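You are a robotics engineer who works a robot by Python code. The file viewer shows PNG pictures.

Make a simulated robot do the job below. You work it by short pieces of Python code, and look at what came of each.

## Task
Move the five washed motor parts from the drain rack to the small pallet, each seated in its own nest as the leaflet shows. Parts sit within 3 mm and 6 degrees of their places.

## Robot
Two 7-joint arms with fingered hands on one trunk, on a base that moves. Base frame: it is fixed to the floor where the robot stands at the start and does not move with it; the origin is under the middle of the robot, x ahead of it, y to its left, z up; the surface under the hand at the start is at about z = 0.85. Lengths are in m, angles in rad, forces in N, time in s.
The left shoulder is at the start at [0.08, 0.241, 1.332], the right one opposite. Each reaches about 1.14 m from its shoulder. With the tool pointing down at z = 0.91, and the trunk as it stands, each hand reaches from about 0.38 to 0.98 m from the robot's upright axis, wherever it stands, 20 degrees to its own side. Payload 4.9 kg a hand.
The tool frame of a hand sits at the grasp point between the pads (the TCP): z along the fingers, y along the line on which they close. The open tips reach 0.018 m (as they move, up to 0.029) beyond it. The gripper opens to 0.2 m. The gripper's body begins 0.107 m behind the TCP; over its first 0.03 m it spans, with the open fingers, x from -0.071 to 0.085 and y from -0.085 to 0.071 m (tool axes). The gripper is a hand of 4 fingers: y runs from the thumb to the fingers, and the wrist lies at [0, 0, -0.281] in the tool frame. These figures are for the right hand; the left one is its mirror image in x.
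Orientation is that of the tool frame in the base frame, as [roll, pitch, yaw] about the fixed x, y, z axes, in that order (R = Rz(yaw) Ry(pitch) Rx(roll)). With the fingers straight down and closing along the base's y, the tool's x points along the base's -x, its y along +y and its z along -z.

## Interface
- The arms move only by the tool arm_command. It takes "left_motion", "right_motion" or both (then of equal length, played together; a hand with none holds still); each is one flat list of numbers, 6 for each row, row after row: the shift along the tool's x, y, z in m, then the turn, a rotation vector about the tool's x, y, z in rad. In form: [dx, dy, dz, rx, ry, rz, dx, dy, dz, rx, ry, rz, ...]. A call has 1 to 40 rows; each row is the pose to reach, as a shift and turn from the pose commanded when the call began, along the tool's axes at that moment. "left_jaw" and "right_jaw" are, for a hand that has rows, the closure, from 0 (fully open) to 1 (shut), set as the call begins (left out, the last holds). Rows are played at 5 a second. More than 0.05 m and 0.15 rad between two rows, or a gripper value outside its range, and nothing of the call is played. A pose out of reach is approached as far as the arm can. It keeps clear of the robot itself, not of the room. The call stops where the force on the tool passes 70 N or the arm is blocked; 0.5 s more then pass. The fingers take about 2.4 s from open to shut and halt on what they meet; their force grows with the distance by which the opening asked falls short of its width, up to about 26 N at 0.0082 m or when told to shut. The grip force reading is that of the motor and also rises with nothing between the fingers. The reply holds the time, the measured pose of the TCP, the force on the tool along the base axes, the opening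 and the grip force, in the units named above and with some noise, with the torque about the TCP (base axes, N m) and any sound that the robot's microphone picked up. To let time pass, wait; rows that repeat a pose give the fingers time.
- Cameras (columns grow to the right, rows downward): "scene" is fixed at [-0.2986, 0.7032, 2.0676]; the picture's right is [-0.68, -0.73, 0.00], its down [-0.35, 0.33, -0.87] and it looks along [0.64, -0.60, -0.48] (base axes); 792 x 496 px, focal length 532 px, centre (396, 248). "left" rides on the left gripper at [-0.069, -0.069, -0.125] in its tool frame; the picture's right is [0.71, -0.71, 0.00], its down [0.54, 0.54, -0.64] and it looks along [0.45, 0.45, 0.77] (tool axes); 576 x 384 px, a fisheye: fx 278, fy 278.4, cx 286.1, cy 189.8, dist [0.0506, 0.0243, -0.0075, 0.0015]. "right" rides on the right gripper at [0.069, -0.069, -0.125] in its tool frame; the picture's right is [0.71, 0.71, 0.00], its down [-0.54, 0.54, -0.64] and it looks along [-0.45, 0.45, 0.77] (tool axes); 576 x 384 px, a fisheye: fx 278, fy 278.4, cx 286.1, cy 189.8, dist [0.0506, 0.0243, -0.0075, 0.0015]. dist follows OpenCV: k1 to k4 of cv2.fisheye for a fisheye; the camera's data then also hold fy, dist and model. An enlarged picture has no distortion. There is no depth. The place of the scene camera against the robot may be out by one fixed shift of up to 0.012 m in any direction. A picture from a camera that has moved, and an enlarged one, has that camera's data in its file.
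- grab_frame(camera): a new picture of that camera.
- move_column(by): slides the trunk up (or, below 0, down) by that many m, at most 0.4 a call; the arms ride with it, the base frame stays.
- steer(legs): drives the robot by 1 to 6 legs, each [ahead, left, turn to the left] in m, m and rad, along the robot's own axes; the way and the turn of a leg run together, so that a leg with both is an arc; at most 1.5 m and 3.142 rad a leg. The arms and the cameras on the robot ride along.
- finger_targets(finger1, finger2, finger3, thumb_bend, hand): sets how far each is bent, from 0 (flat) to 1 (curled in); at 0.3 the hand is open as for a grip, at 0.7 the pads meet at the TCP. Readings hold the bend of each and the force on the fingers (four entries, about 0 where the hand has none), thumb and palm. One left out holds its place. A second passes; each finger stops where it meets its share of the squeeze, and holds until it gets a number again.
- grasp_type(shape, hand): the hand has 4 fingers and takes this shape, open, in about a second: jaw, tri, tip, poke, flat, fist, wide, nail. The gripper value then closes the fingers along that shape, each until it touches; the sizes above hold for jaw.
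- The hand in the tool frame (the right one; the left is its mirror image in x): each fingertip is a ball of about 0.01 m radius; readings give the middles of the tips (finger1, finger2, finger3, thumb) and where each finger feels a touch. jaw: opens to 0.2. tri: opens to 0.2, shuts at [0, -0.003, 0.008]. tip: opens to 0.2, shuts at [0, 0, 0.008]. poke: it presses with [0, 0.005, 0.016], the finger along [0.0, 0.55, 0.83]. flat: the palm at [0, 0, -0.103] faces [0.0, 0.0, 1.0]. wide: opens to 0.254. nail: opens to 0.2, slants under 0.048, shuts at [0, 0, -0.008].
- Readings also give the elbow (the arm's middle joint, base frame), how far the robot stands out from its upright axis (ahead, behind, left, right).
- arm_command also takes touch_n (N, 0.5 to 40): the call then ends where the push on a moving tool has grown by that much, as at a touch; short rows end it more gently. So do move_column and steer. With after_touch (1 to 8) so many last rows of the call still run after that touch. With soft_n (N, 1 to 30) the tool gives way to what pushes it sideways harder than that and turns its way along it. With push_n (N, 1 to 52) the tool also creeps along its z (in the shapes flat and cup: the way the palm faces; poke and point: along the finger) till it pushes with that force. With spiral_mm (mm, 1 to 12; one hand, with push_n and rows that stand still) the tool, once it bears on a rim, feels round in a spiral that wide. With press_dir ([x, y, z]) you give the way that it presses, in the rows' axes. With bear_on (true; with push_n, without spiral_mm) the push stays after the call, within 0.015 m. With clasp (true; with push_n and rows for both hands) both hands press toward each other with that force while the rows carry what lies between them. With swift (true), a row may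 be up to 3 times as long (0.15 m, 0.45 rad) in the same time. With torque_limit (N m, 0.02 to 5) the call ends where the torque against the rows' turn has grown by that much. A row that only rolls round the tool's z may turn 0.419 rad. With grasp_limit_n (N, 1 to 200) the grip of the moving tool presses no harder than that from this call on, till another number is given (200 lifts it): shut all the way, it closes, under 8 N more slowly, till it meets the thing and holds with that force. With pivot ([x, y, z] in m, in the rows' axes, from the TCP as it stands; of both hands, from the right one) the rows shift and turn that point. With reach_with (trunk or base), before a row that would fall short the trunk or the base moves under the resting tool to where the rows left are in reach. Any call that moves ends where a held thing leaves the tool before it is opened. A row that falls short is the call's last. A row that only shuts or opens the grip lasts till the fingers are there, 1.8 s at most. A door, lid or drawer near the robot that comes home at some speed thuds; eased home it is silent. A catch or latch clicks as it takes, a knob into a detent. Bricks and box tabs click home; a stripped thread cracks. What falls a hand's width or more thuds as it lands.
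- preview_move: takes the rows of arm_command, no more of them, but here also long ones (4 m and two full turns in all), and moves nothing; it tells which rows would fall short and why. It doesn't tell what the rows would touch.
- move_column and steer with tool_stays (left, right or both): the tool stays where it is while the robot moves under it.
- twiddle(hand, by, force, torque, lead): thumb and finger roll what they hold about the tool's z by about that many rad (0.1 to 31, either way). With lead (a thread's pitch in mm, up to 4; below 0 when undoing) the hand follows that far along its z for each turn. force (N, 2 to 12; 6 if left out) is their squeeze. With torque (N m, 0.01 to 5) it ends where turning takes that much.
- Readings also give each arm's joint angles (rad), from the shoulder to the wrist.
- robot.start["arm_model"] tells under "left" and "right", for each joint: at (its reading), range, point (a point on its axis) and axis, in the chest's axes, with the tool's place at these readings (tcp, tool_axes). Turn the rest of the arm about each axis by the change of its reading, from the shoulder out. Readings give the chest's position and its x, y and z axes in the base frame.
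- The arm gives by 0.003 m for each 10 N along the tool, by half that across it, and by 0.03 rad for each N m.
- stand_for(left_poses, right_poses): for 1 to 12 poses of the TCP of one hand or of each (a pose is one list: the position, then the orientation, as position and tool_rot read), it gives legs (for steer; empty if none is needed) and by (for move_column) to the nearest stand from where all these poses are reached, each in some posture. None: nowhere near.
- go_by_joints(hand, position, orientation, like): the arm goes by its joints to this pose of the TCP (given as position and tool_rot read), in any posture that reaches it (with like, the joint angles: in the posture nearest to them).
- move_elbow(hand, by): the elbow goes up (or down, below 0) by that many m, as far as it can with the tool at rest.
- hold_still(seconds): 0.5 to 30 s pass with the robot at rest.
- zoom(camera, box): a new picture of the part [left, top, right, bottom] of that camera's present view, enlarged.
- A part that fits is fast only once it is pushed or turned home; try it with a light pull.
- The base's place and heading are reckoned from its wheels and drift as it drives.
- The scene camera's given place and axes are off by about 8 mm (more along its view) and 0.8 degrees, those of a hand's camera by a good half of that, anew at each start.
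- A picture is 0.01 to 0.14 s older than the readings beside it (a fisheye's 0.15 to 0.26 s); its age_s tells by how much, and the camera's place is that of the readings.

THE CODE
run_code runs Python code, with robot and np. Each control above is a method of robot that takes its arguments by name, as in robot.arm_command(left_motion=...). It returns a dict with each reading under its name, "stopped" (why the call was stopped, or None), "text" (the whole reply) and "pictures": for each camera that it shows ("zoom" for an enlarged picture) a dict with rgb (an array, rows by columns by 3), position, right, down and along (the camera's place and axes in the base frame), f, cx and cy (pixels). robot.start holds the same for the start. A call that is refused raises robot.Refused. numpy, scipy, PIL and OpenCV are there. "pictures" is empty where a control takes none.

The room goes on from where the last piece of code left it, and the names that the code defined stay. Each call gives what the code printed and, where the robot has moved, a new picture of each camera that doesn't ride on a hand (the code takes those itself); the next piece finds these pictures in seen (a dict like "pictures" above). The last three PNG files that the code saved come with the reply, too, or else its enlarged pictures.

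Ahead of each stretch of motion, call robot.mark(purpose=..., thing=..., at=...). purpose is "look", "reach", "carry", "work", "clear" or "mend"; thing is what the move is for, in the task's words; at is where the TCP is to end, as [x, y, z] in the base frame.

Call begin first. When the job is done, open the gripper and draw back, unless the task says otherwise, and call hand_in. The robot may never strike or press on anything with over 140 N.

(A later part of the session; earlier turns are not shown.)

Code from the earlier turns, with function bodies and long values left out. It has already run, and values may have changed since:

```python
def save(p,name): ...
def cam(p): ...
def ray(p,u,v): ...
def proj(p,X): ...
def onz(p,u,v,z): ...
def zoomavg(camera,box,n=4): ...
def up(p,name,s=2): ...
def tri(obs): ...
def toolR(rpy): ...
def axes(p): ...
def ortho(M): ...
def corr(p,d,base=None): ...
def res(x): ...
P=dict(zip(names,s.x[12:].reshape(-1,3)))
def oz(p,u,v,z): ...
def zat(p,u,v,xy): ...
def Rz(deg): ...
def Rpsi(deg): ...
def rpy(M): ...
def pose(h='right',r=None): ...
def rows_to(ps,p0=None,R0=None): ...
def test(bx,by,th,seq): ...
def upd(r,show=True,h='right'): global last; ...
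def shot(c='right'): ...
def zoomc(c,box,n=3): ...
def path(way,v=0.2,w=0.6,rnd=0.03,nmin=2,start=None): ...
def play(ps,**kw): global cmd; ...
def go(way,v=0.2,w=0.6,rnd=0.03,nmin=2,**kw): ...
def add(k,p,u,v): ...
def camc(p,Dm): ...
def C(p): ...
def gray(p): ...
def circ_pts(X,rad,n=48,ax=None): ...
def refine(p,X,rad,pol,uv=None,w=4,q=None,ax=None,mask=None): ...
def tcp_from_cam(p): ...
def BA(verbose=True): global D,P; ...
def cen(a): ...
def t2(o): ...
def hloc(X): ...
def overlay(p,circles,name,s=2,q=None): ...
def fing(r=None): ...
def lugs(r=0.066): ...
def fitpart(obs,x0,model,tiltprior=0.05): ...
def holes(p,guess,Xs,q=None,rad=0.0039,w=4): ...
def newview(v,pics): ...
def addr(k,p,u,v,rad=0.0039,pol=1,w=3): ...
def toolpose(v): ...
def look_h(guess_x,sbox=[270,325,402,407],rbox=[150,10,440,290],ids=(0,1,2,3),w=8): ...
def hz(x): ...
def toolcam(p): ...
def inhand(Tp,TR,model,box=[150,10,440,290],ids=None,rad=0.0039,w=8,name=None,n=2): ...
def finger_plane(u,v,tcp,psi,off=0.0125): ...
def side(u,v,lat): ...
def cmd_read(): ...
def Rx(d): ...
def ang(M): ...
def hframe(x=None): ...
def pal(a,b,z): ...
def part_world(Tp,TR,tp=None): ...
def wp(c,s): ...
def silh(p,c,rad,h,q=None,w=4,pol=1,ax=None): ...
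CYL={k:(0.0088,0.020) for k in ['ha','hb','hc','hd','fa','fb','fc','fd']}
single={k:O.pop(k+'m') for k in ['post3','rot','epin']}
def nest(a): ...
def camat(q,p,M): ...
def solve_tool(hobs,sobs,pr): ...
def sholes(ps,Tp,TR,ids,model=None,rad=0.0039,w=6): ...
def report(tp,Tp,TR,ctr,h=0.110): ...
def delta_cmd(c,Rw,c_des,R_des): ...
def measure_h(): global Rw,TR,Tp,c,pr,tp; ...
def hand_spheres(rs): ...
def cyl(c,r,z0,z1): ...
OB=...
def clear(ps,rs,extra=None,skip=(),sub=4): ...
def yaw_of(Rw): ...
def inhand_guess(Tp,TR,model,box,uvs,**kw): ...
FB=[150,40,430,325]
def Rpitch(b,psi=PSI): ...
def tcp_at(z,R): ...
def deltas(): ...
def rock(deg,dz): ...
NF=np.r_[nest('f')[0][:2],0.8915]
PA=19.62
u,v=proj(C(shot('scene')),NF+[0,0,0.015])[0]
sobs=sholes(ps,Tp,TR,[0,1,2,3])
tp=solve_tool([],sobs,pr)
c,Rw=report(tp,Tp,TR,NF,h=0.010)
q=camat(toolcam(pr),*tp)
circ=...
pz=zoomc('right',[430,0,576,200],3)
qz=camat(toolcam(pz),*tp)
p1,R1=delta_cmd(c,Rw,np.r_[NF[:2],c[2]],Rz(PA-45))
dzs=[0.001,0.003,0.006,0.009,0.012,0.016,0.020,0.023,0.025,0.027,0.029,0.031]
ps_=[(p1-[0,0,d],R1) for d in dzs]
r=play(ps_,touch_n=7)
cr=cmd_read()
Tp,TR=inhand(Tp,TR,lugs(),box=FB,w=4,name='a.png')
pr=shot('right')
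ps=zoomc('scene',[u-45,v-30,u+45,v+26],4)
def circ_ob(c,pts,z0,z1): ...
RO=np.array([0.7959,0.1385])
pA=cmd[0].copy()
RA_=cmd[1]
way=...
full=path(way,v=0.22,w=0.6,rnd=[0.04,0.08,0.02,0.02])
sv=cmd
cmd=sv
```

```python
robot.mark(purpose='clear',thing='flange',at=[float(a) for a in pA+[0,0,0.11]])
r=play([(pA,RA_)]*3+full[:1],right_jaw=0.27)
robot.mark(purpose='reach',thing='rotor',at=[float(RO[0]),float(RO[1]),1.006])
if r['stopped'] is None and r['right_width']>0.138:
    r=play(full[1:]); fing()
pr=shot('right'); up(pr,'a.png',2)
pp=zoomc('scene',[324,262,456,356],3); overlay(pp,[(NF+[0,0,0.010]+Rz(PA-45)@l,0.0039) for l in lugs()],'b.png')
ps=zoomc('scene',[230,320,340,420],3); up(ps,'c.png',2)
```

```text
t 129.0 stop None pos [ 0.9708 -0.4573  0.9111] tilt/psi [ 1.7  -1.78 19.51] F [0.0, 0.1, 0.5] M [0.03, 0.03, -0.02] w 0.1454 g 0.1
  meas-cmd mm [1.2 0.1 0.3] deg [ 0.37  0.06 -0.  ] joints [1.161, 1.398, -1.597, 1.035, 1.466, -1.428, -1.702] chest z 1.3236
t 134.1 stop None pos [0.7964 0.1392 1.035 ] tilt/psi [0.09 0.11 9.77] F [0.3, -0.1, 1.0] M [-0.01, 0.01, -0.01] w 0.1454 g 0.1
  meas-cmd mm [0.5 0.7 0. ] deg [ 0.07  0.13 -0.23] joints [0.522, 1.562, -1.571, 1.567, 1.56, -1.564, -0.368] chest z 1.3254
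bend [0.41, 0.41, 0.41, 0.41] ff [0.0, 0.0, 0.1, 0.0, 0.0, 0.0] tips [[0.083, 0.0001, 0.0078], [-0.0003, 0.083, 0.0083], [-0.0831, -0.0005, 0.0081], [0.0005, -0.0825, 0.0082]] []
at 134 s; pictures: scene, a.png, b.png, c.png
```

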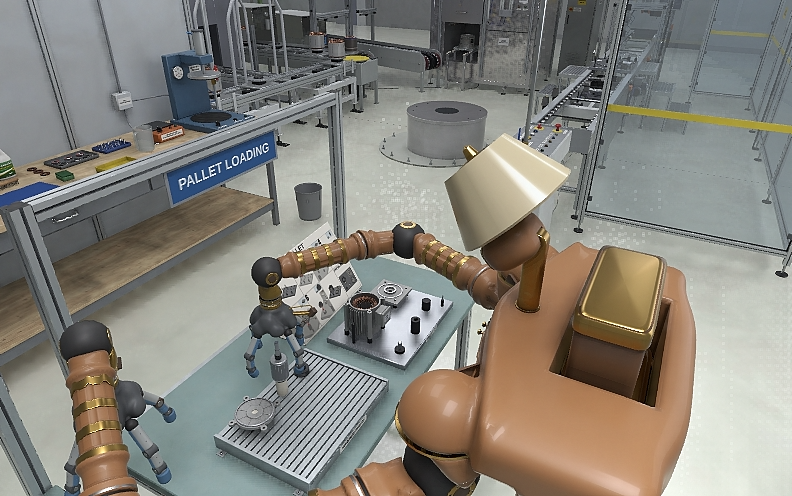

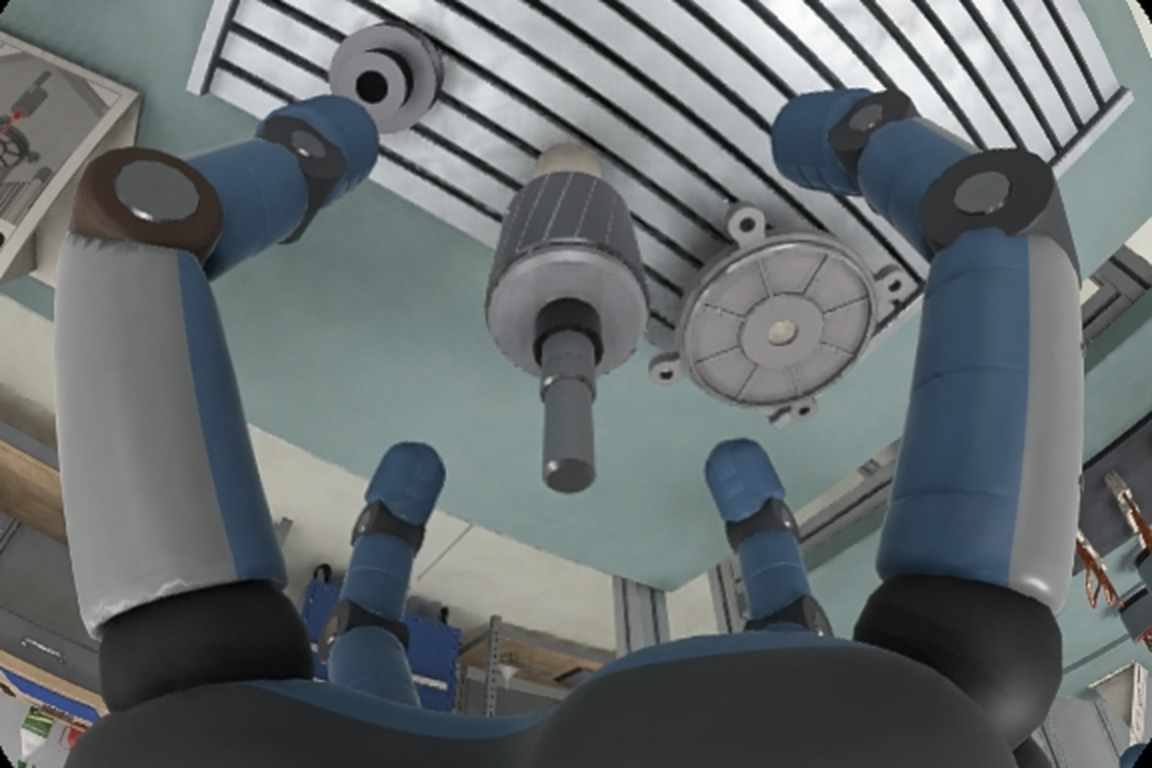

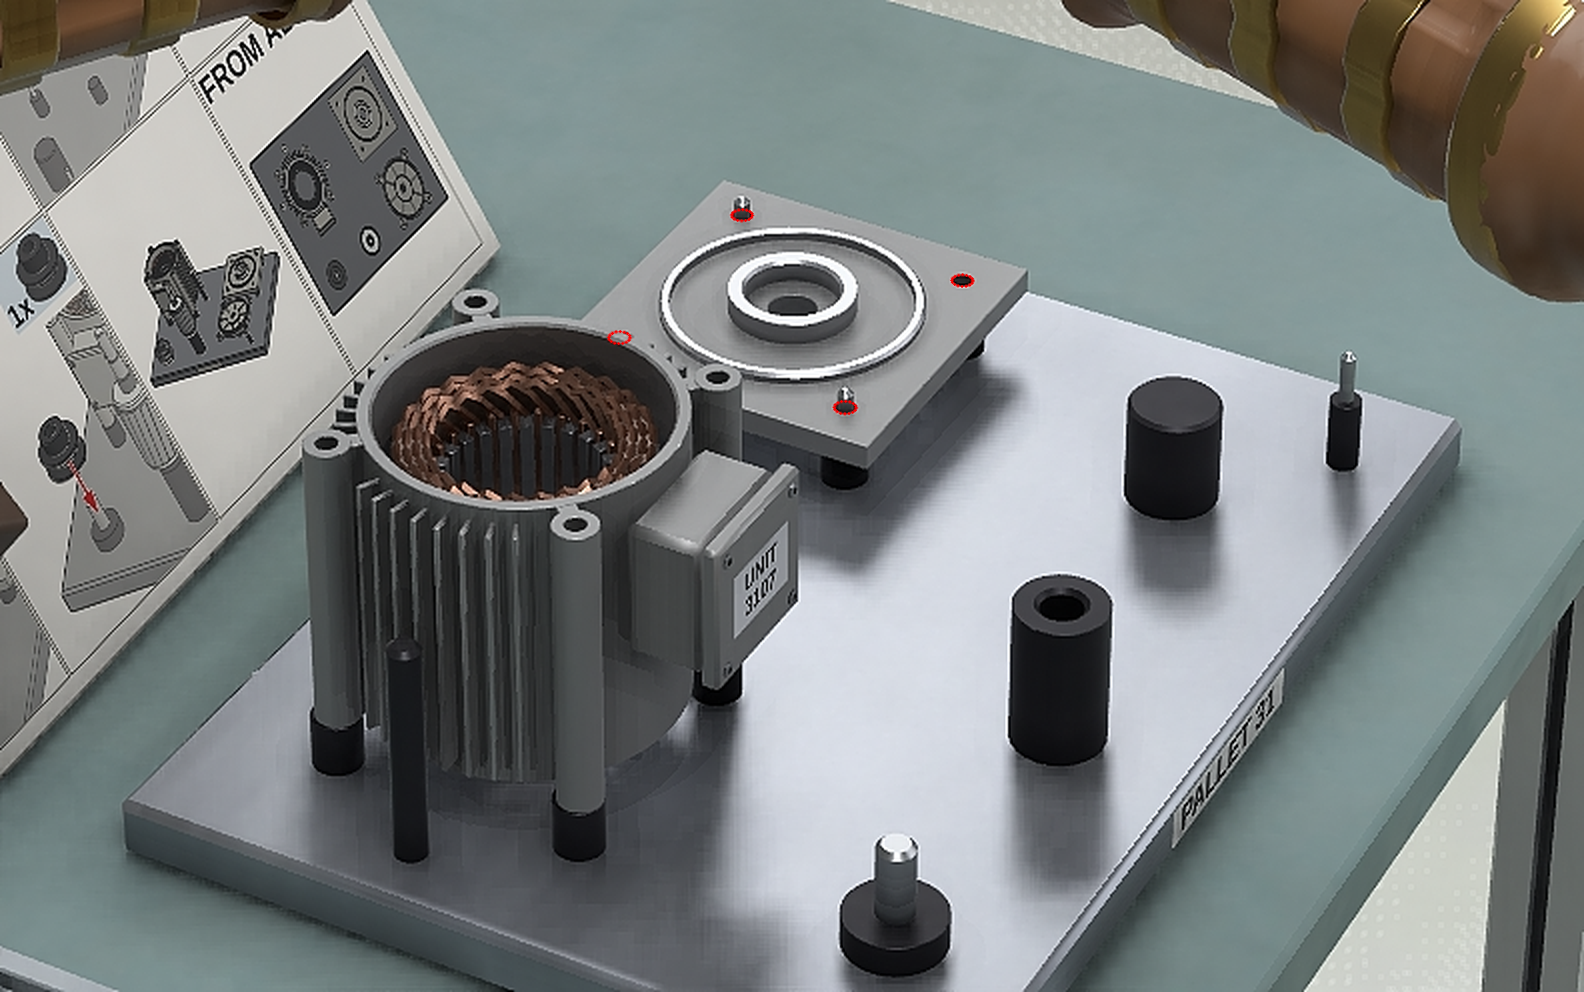

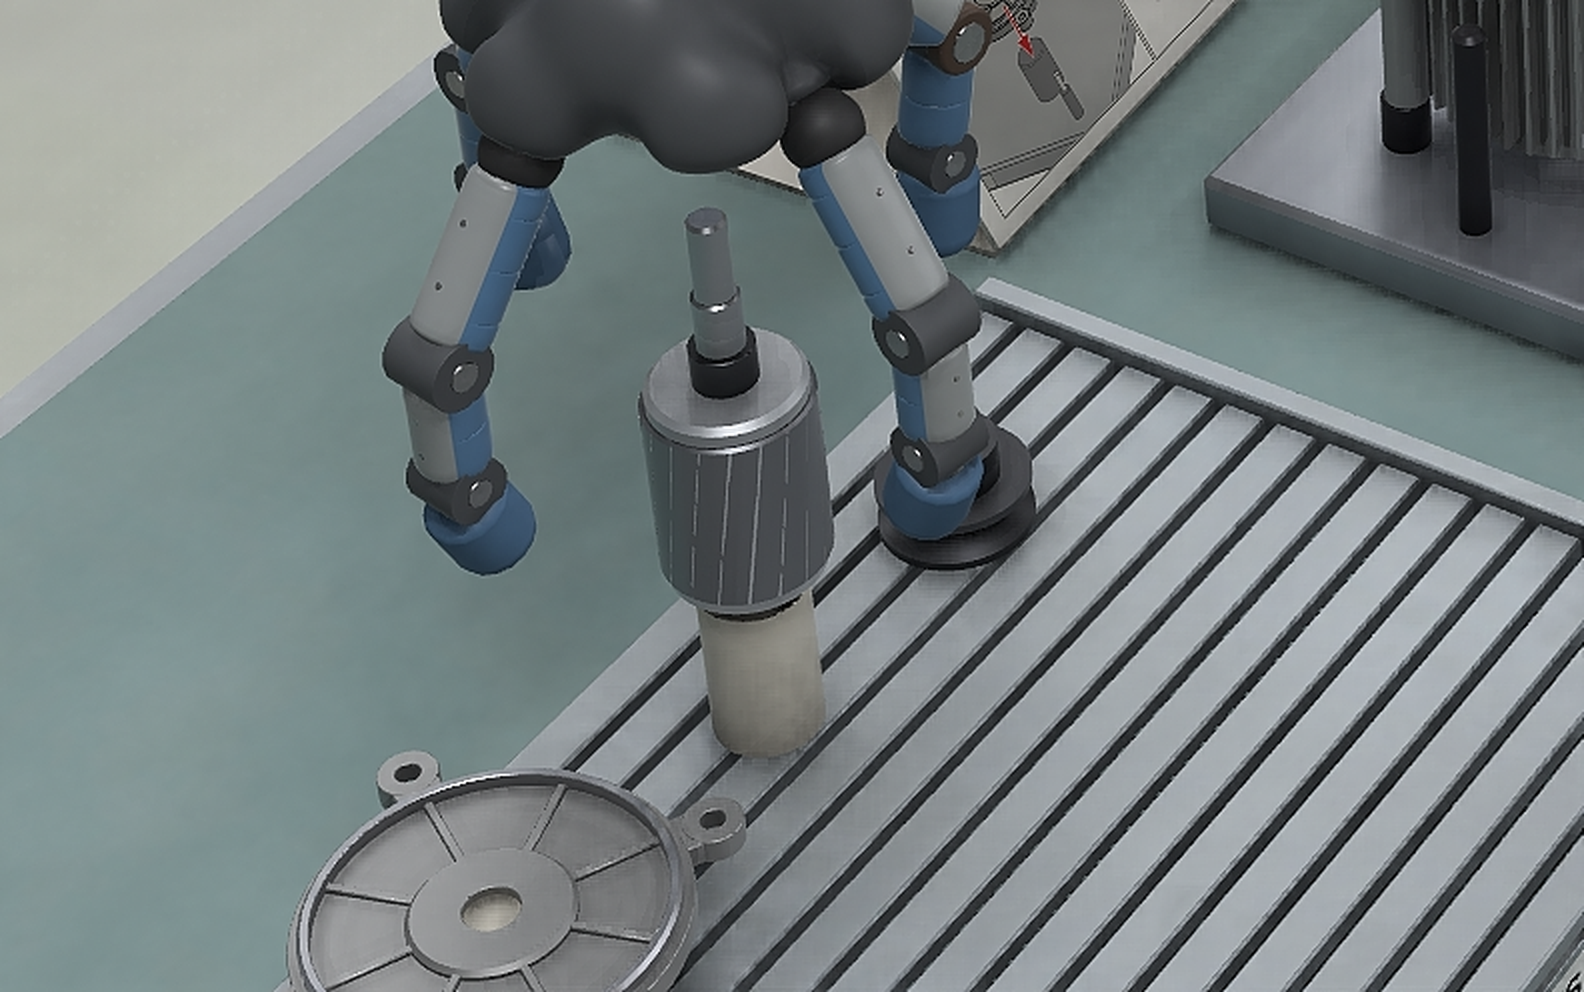

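```python
pz=zoomc('right',[215,55,355,260],3)
circ=[(np.r_[RO,1.0827],0.006),(np.r_[RO,1.020],0.0245),(np.r_[RO,1.014],0.026),(np.r_[RO,0.954],0.026),(np.r_[RO,0.945],0.017),(np.r_[RO,0.8896],0.017)]
overlay(pz,circ,'a.png')
pq=zoomc('scene',[255,335,305,400],4); overlay(pq,circ,'b.png')
print(pz['rgb'].shape,pq['rgb'].shape)
```

```text
(576, 576, 3) (496, 792, 3)
at 134 s; pictures: a.png, b.png
```

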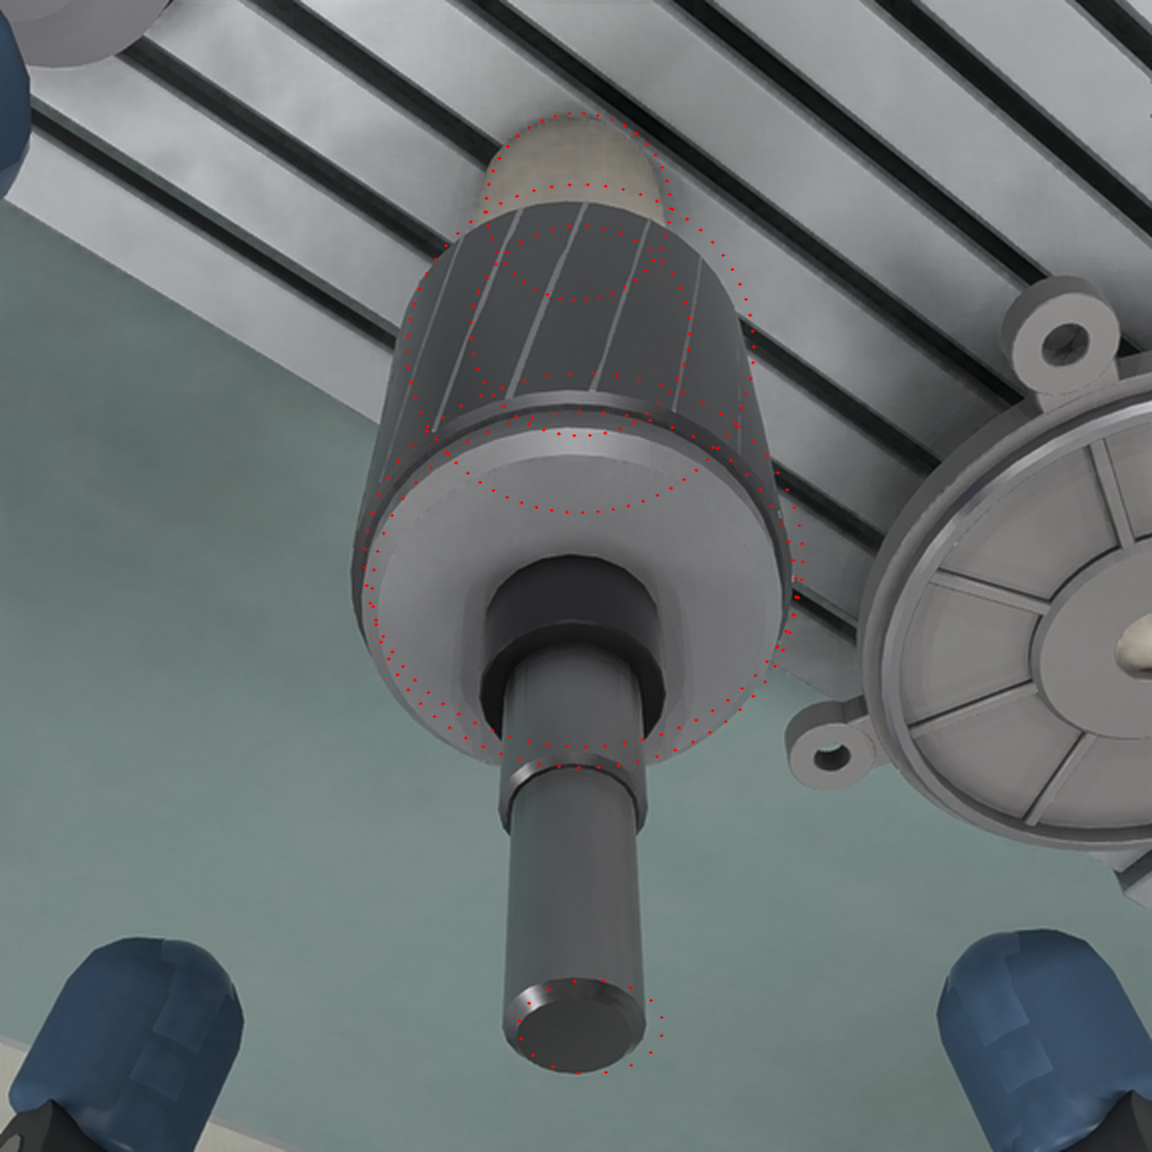

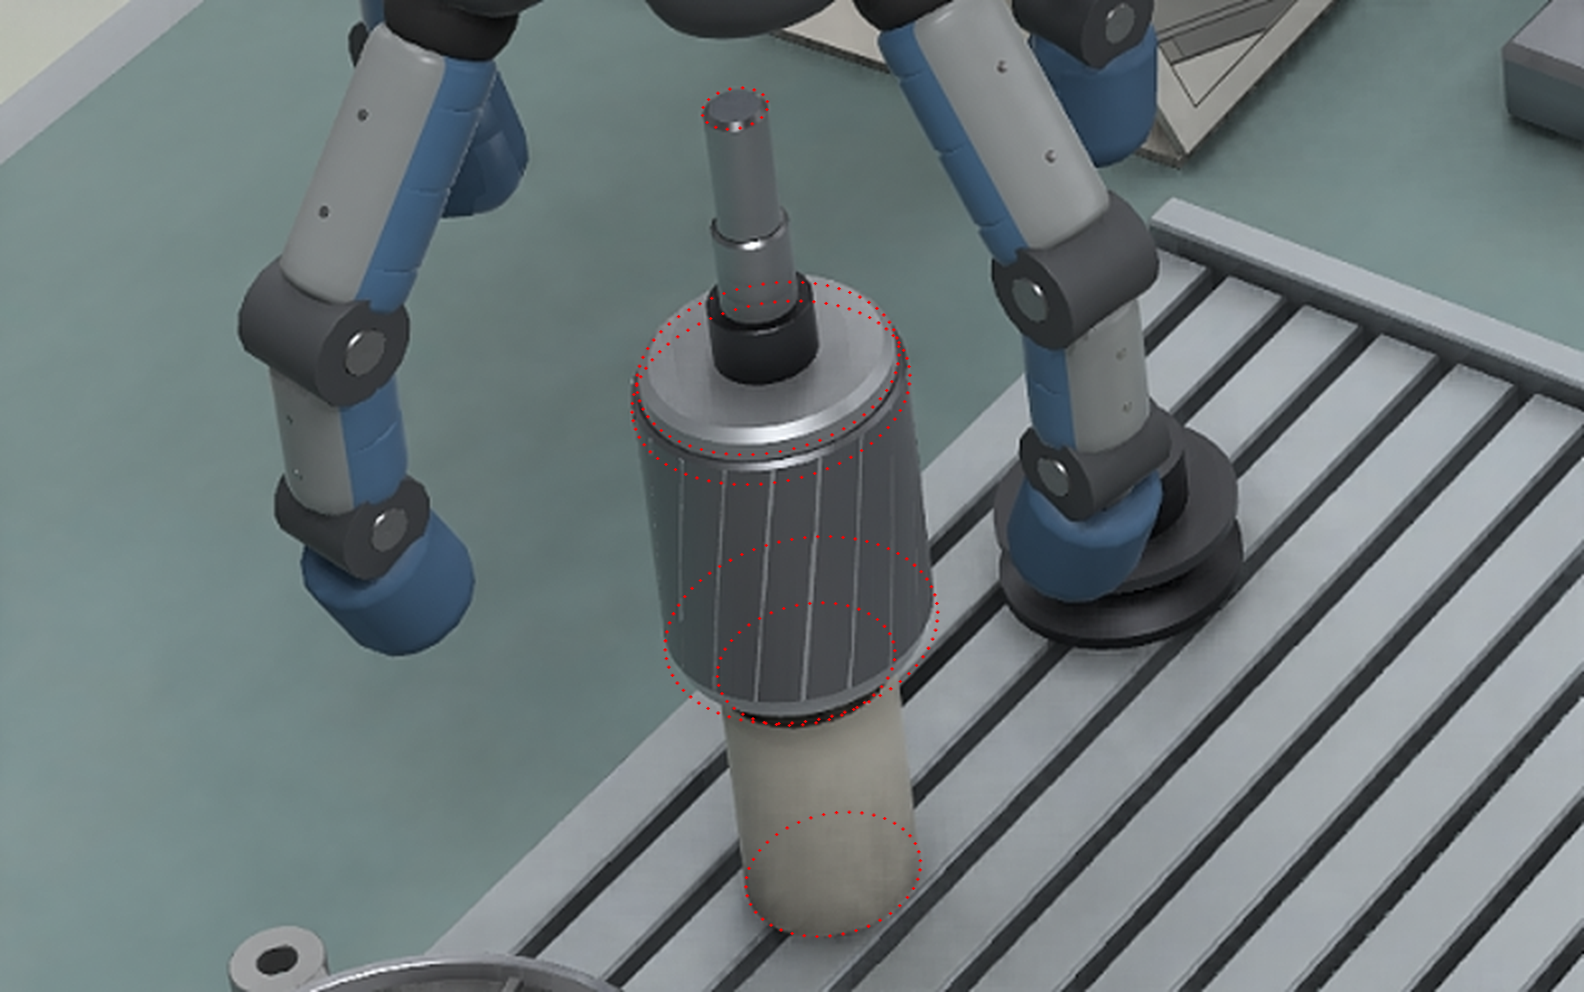

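```python
pz2=zoomc('right',[310,85,470,225],3)
hobs=[(pz,np.r_[RO,1.0827],np.array([574,1037.]))]
for k in ('E1','E2','E3','E4'):
    cc,rr,e=refine(pz2,P[k],0.0039,1,w=10); print(k,np.round(cc-proj(C(pz2),P[k])[0]*2,1),round(rr*1000,2),round(e,2)); hobs.append((pz2,P[k],cc))
tp=solve_tool(hobs,[],pz); print(tp[0])
ps2=zoomc('right',[150,0,240,80],3); q=camat(toolcam(ps2),*tp)
PU=np.array([0.8318,0.0465])
overlay(ps2,[(np.r_[PU,0.9217],0.0072),(np.r_[PU,0.9217],0.0135),(np.r_[PU,0.908],0.0225),(np.r_[PU,0.8896],0.0225)],'a.png',q=q)
overlay(pz2,[(P[k],0.0039) for k in ('E1','E2','E3','E4')],'b.png',q=camat(toolcam(pz2),*tp))
```

```text
E1 [-10.    2.8] 3.68 0.13
E2 [-13.1   2.9] 3.83 0.12
E3 [-11.7   1.8] 3.73 0.19
E4 [-8.9  2.7] 3.64 0.09
  tool fit: shift mm [-1.4  0.8 -0.8] rot deg [ 0.04  0.21 -0.05] sd [0.2  0.33 0.37] [0.06 0.09 0.07] res [-0.1 -0.4  0.1  0.8  0.4  0.2  0.1  0.   0.1 -0. ]
[0.795  0.14   1.0363]
at 134 s; pictures: a.png, b.png
```

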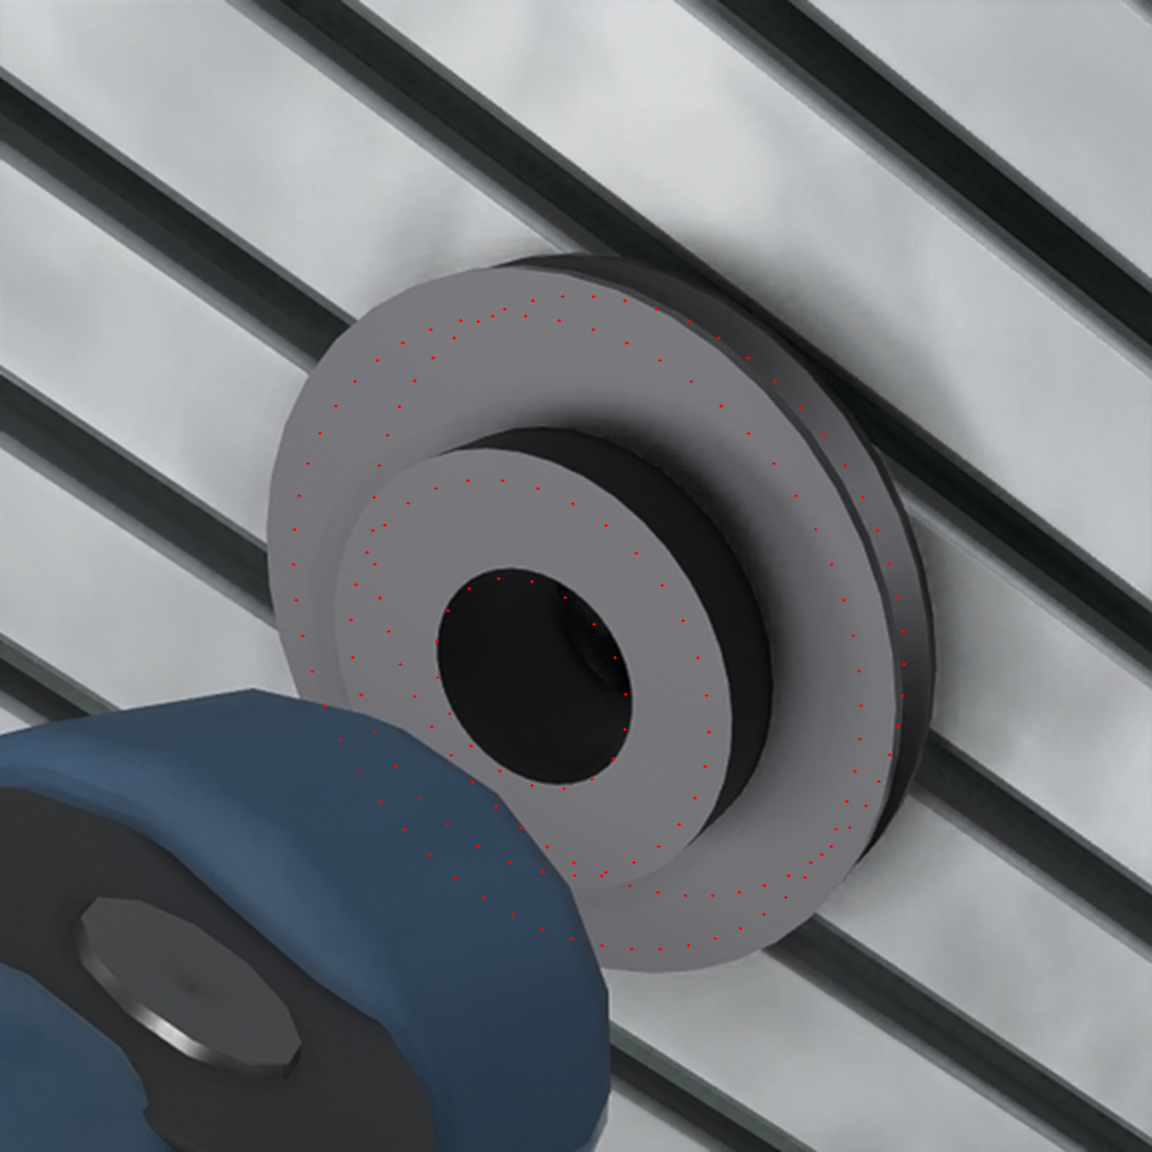

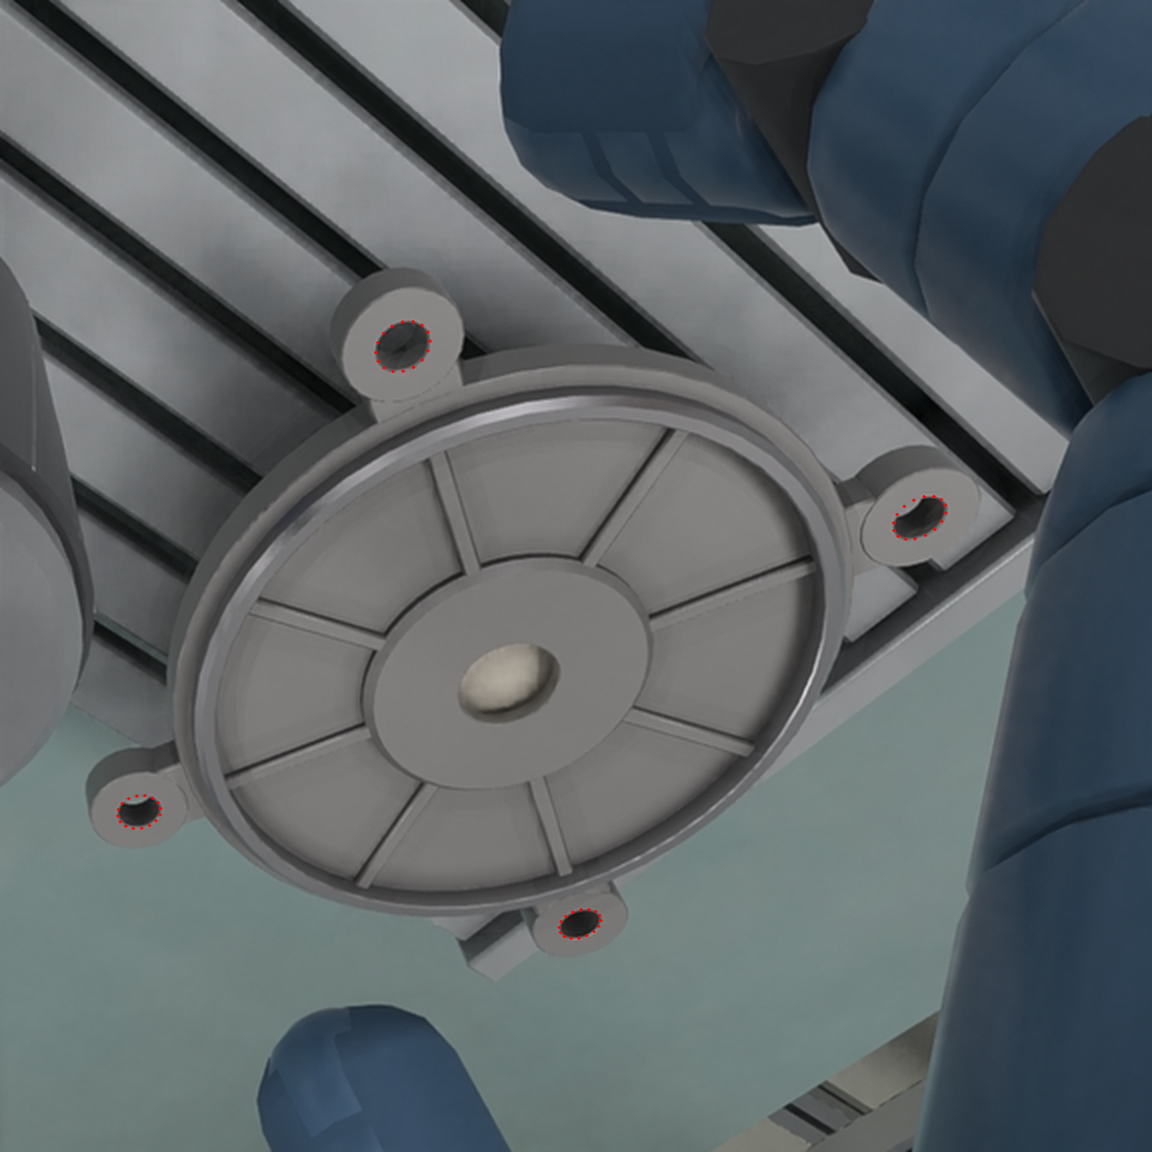

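```python
p1=cmd[0]+np.r_[RO-tp[0][:2],0]; p1[2]=1.004
r=play(path([(p1,Rpsi(10))],v=0.08),right_jaw=0.68); fing()
if r['stopped'] is None and max(r['right_finger forces'])<1:
    r=play([tuple(cmd)]*5,right_jaw=1.0); fing()
pz=zoomc('right',[200,55,370,340],3)
circ=[(np.r_[RO,1.0827],0.005),(np.r_[RO,1.023],0.023),(np.r_[RO,1.016],0.0258),(np.r_[RO,0.957],0.0258)]
overlay(pz,circ,'a.png')
pq=zoomc('scene',[245,325,315,405],4); overlay(pq,circ,'b.png')
```

```text
t 135.6 stop None pos [0.7984 0.1373 1.0053] tilt/psi [0.09 0.11 9.89] F [0.4, -0.5, -0.7] M [-0.01, -0.02, -0.01] w 0.0679 g 2.4
  meas-cmd mm [1.6 0.3 1.3] deg [ 0.07  0.13 -0.11] joints [0.522, 1.534, -1.607, 1.56, 1.532, -1.529, -0.375] chest z 1.325
bend [0.56, 0.57, 0.57, 0.56] ff [0.0, 0.1, 0.0, 0.0, 0.0, 0.1] tips [[0.044, 0.0001, 0.0079], [0.0, 0.0446, 0.0079], [-0.0442, -0.0003, 0.0087], [0.0005, -0.0442, 0.0088]] []
t 137.7 stop None pos [0.7982 0.1369 1.0048] tilt/psi [0.09 0.23 9.77] F [-2.4, -1.3, -0.3] M [-0.04, 0.05, -0.03] w 0.0448 g 26.2
  meas-cmd mm [ 1.4 -0.1  0.8] deg [ 0.05  0.24 -0.23] joints [0.522, 1.532, -1.607, 1.559, 1.532, -1.529, -0.375] chest z 1.325
bend [0.61, 0.61, 0.62, 0.61] ff [24.0, 23.4, 21.9, 0.0, 24.3, 0.0] tips [[0.0331, 0.0003, 0.0076], [0.0008, 0.0331, 0.0079], [-0.0294, -0.0001, 0.0069], [0.0007, -0.0302, 0.008]] [('right_touch', [[0.0275, 0.0, 0.0082], [0.0001, 0.025, 0.0079], [-0.0239, -0.0002, 0.0076], [0.0007, -0.0237, 0.0087]])]
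at 138 s; pictures: scene, a.png, b.png
```

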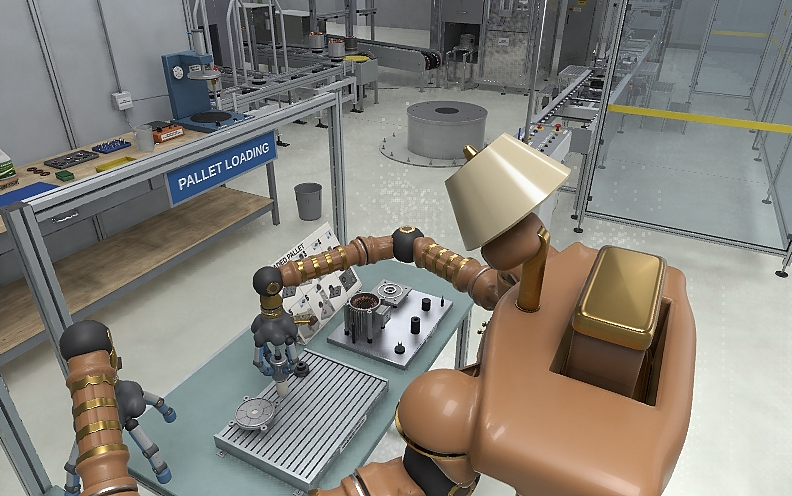

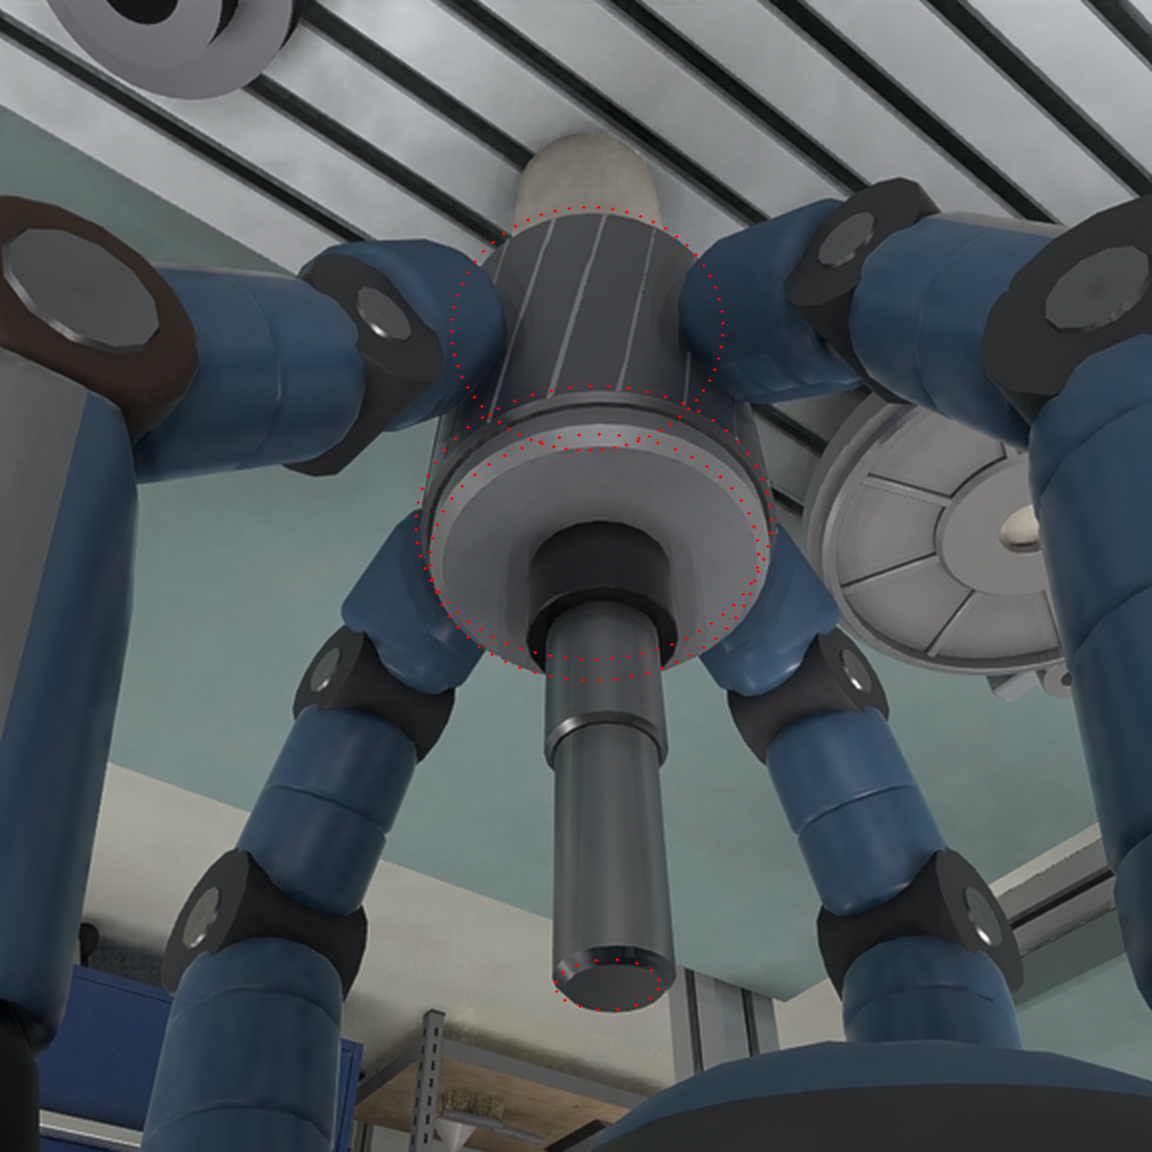

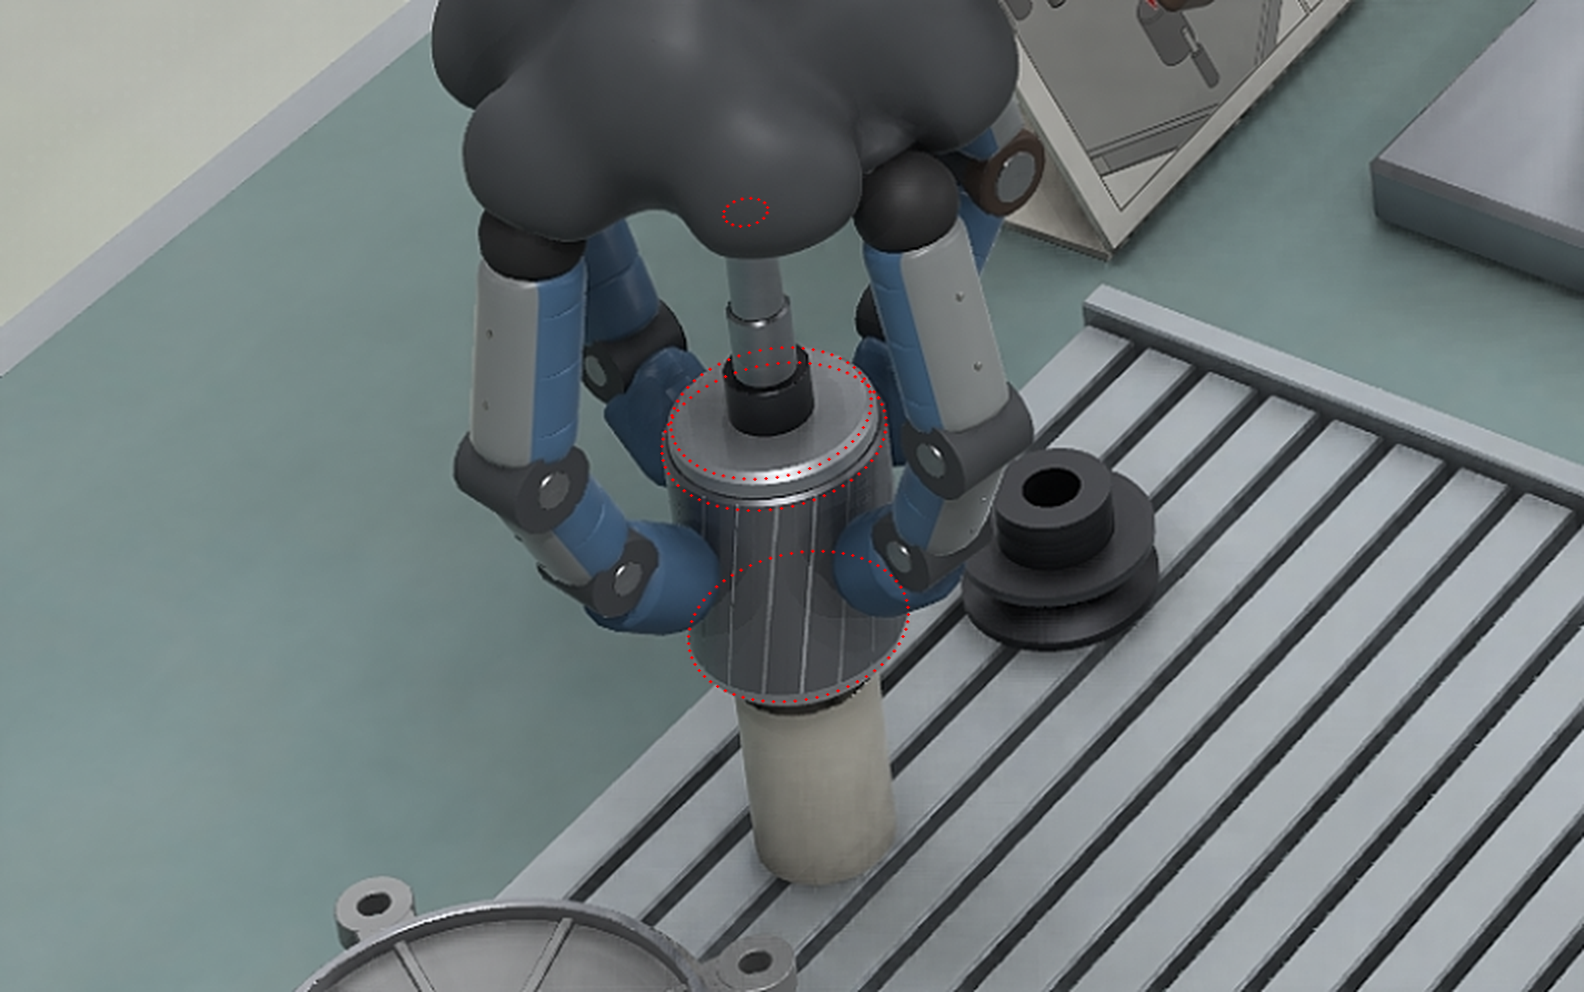

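```python
robot.mark(purpose='carry',thing='rotor',at=[0.7525,-0.3812,0.986])
p1=cmd[0]+[-0.0005,-0.0003,0]
r=play([(p1+[0,0,d],cmd[1]) for d in (0.002,0.006,0.012,0.021,0.032,0.044,0.056,0.066,0.073,0.076)]); fing()
pz=zoomc('right',[200,55,370,340],3)
circ=[(np.r_[RO,1.0827+.076],0.005),(np.r_[RO,1.023+.076],0.023),(np.r_[RO,0.957+.076],0.0258)]
overlay(pz,circ,'a.png')
pq=zoomc('scene',[240,310,320,405],4); overlay(pq,circ+[(np.r_[RO,0.945],0.017)],'b.png')
pz2=zoomc('right',[260,70,320,130],3); up(pz2,'c.png',2)
```

```text
t 140.0 stop None pos [0.7984 0.1367 1.082 ] tilt/psi [0.09 0.06 9.77] F [-0.4, 1.1, -12.0] M [-0.01, -0.04, 0.0] w 0.0447 g 26.0
  meas-cmd mm [ 2.1 -0.   2. ] deg [ 0.08  0.07 -0.23] joints [0.524, 1.599, -1.524, 1.567, 1.593, -1.613, -0.37] chest z 1.3311
bend [0.61, 0.61, 0.62, 0.61] ff [23.9, 23.2, 21.0, 0.0, 23.1, 0.0] tips [[0.0331, 0.0003, 0.0076], [0.0007, 0.033, 0.0085], [-0.0294, -0.0001, 0.0069], [0.0007, -0.0302, 0.008]] [('right_touch', [[0.0268, -0.0001, 0.0082], [0.0009, 0.0257, 0.0078], [-0.0242, 0.0008, 0.0065], [-0.0003, -0.0234, 0.008]])]
at 140 s; pictures: scene, a.png, b.png, c.png
```

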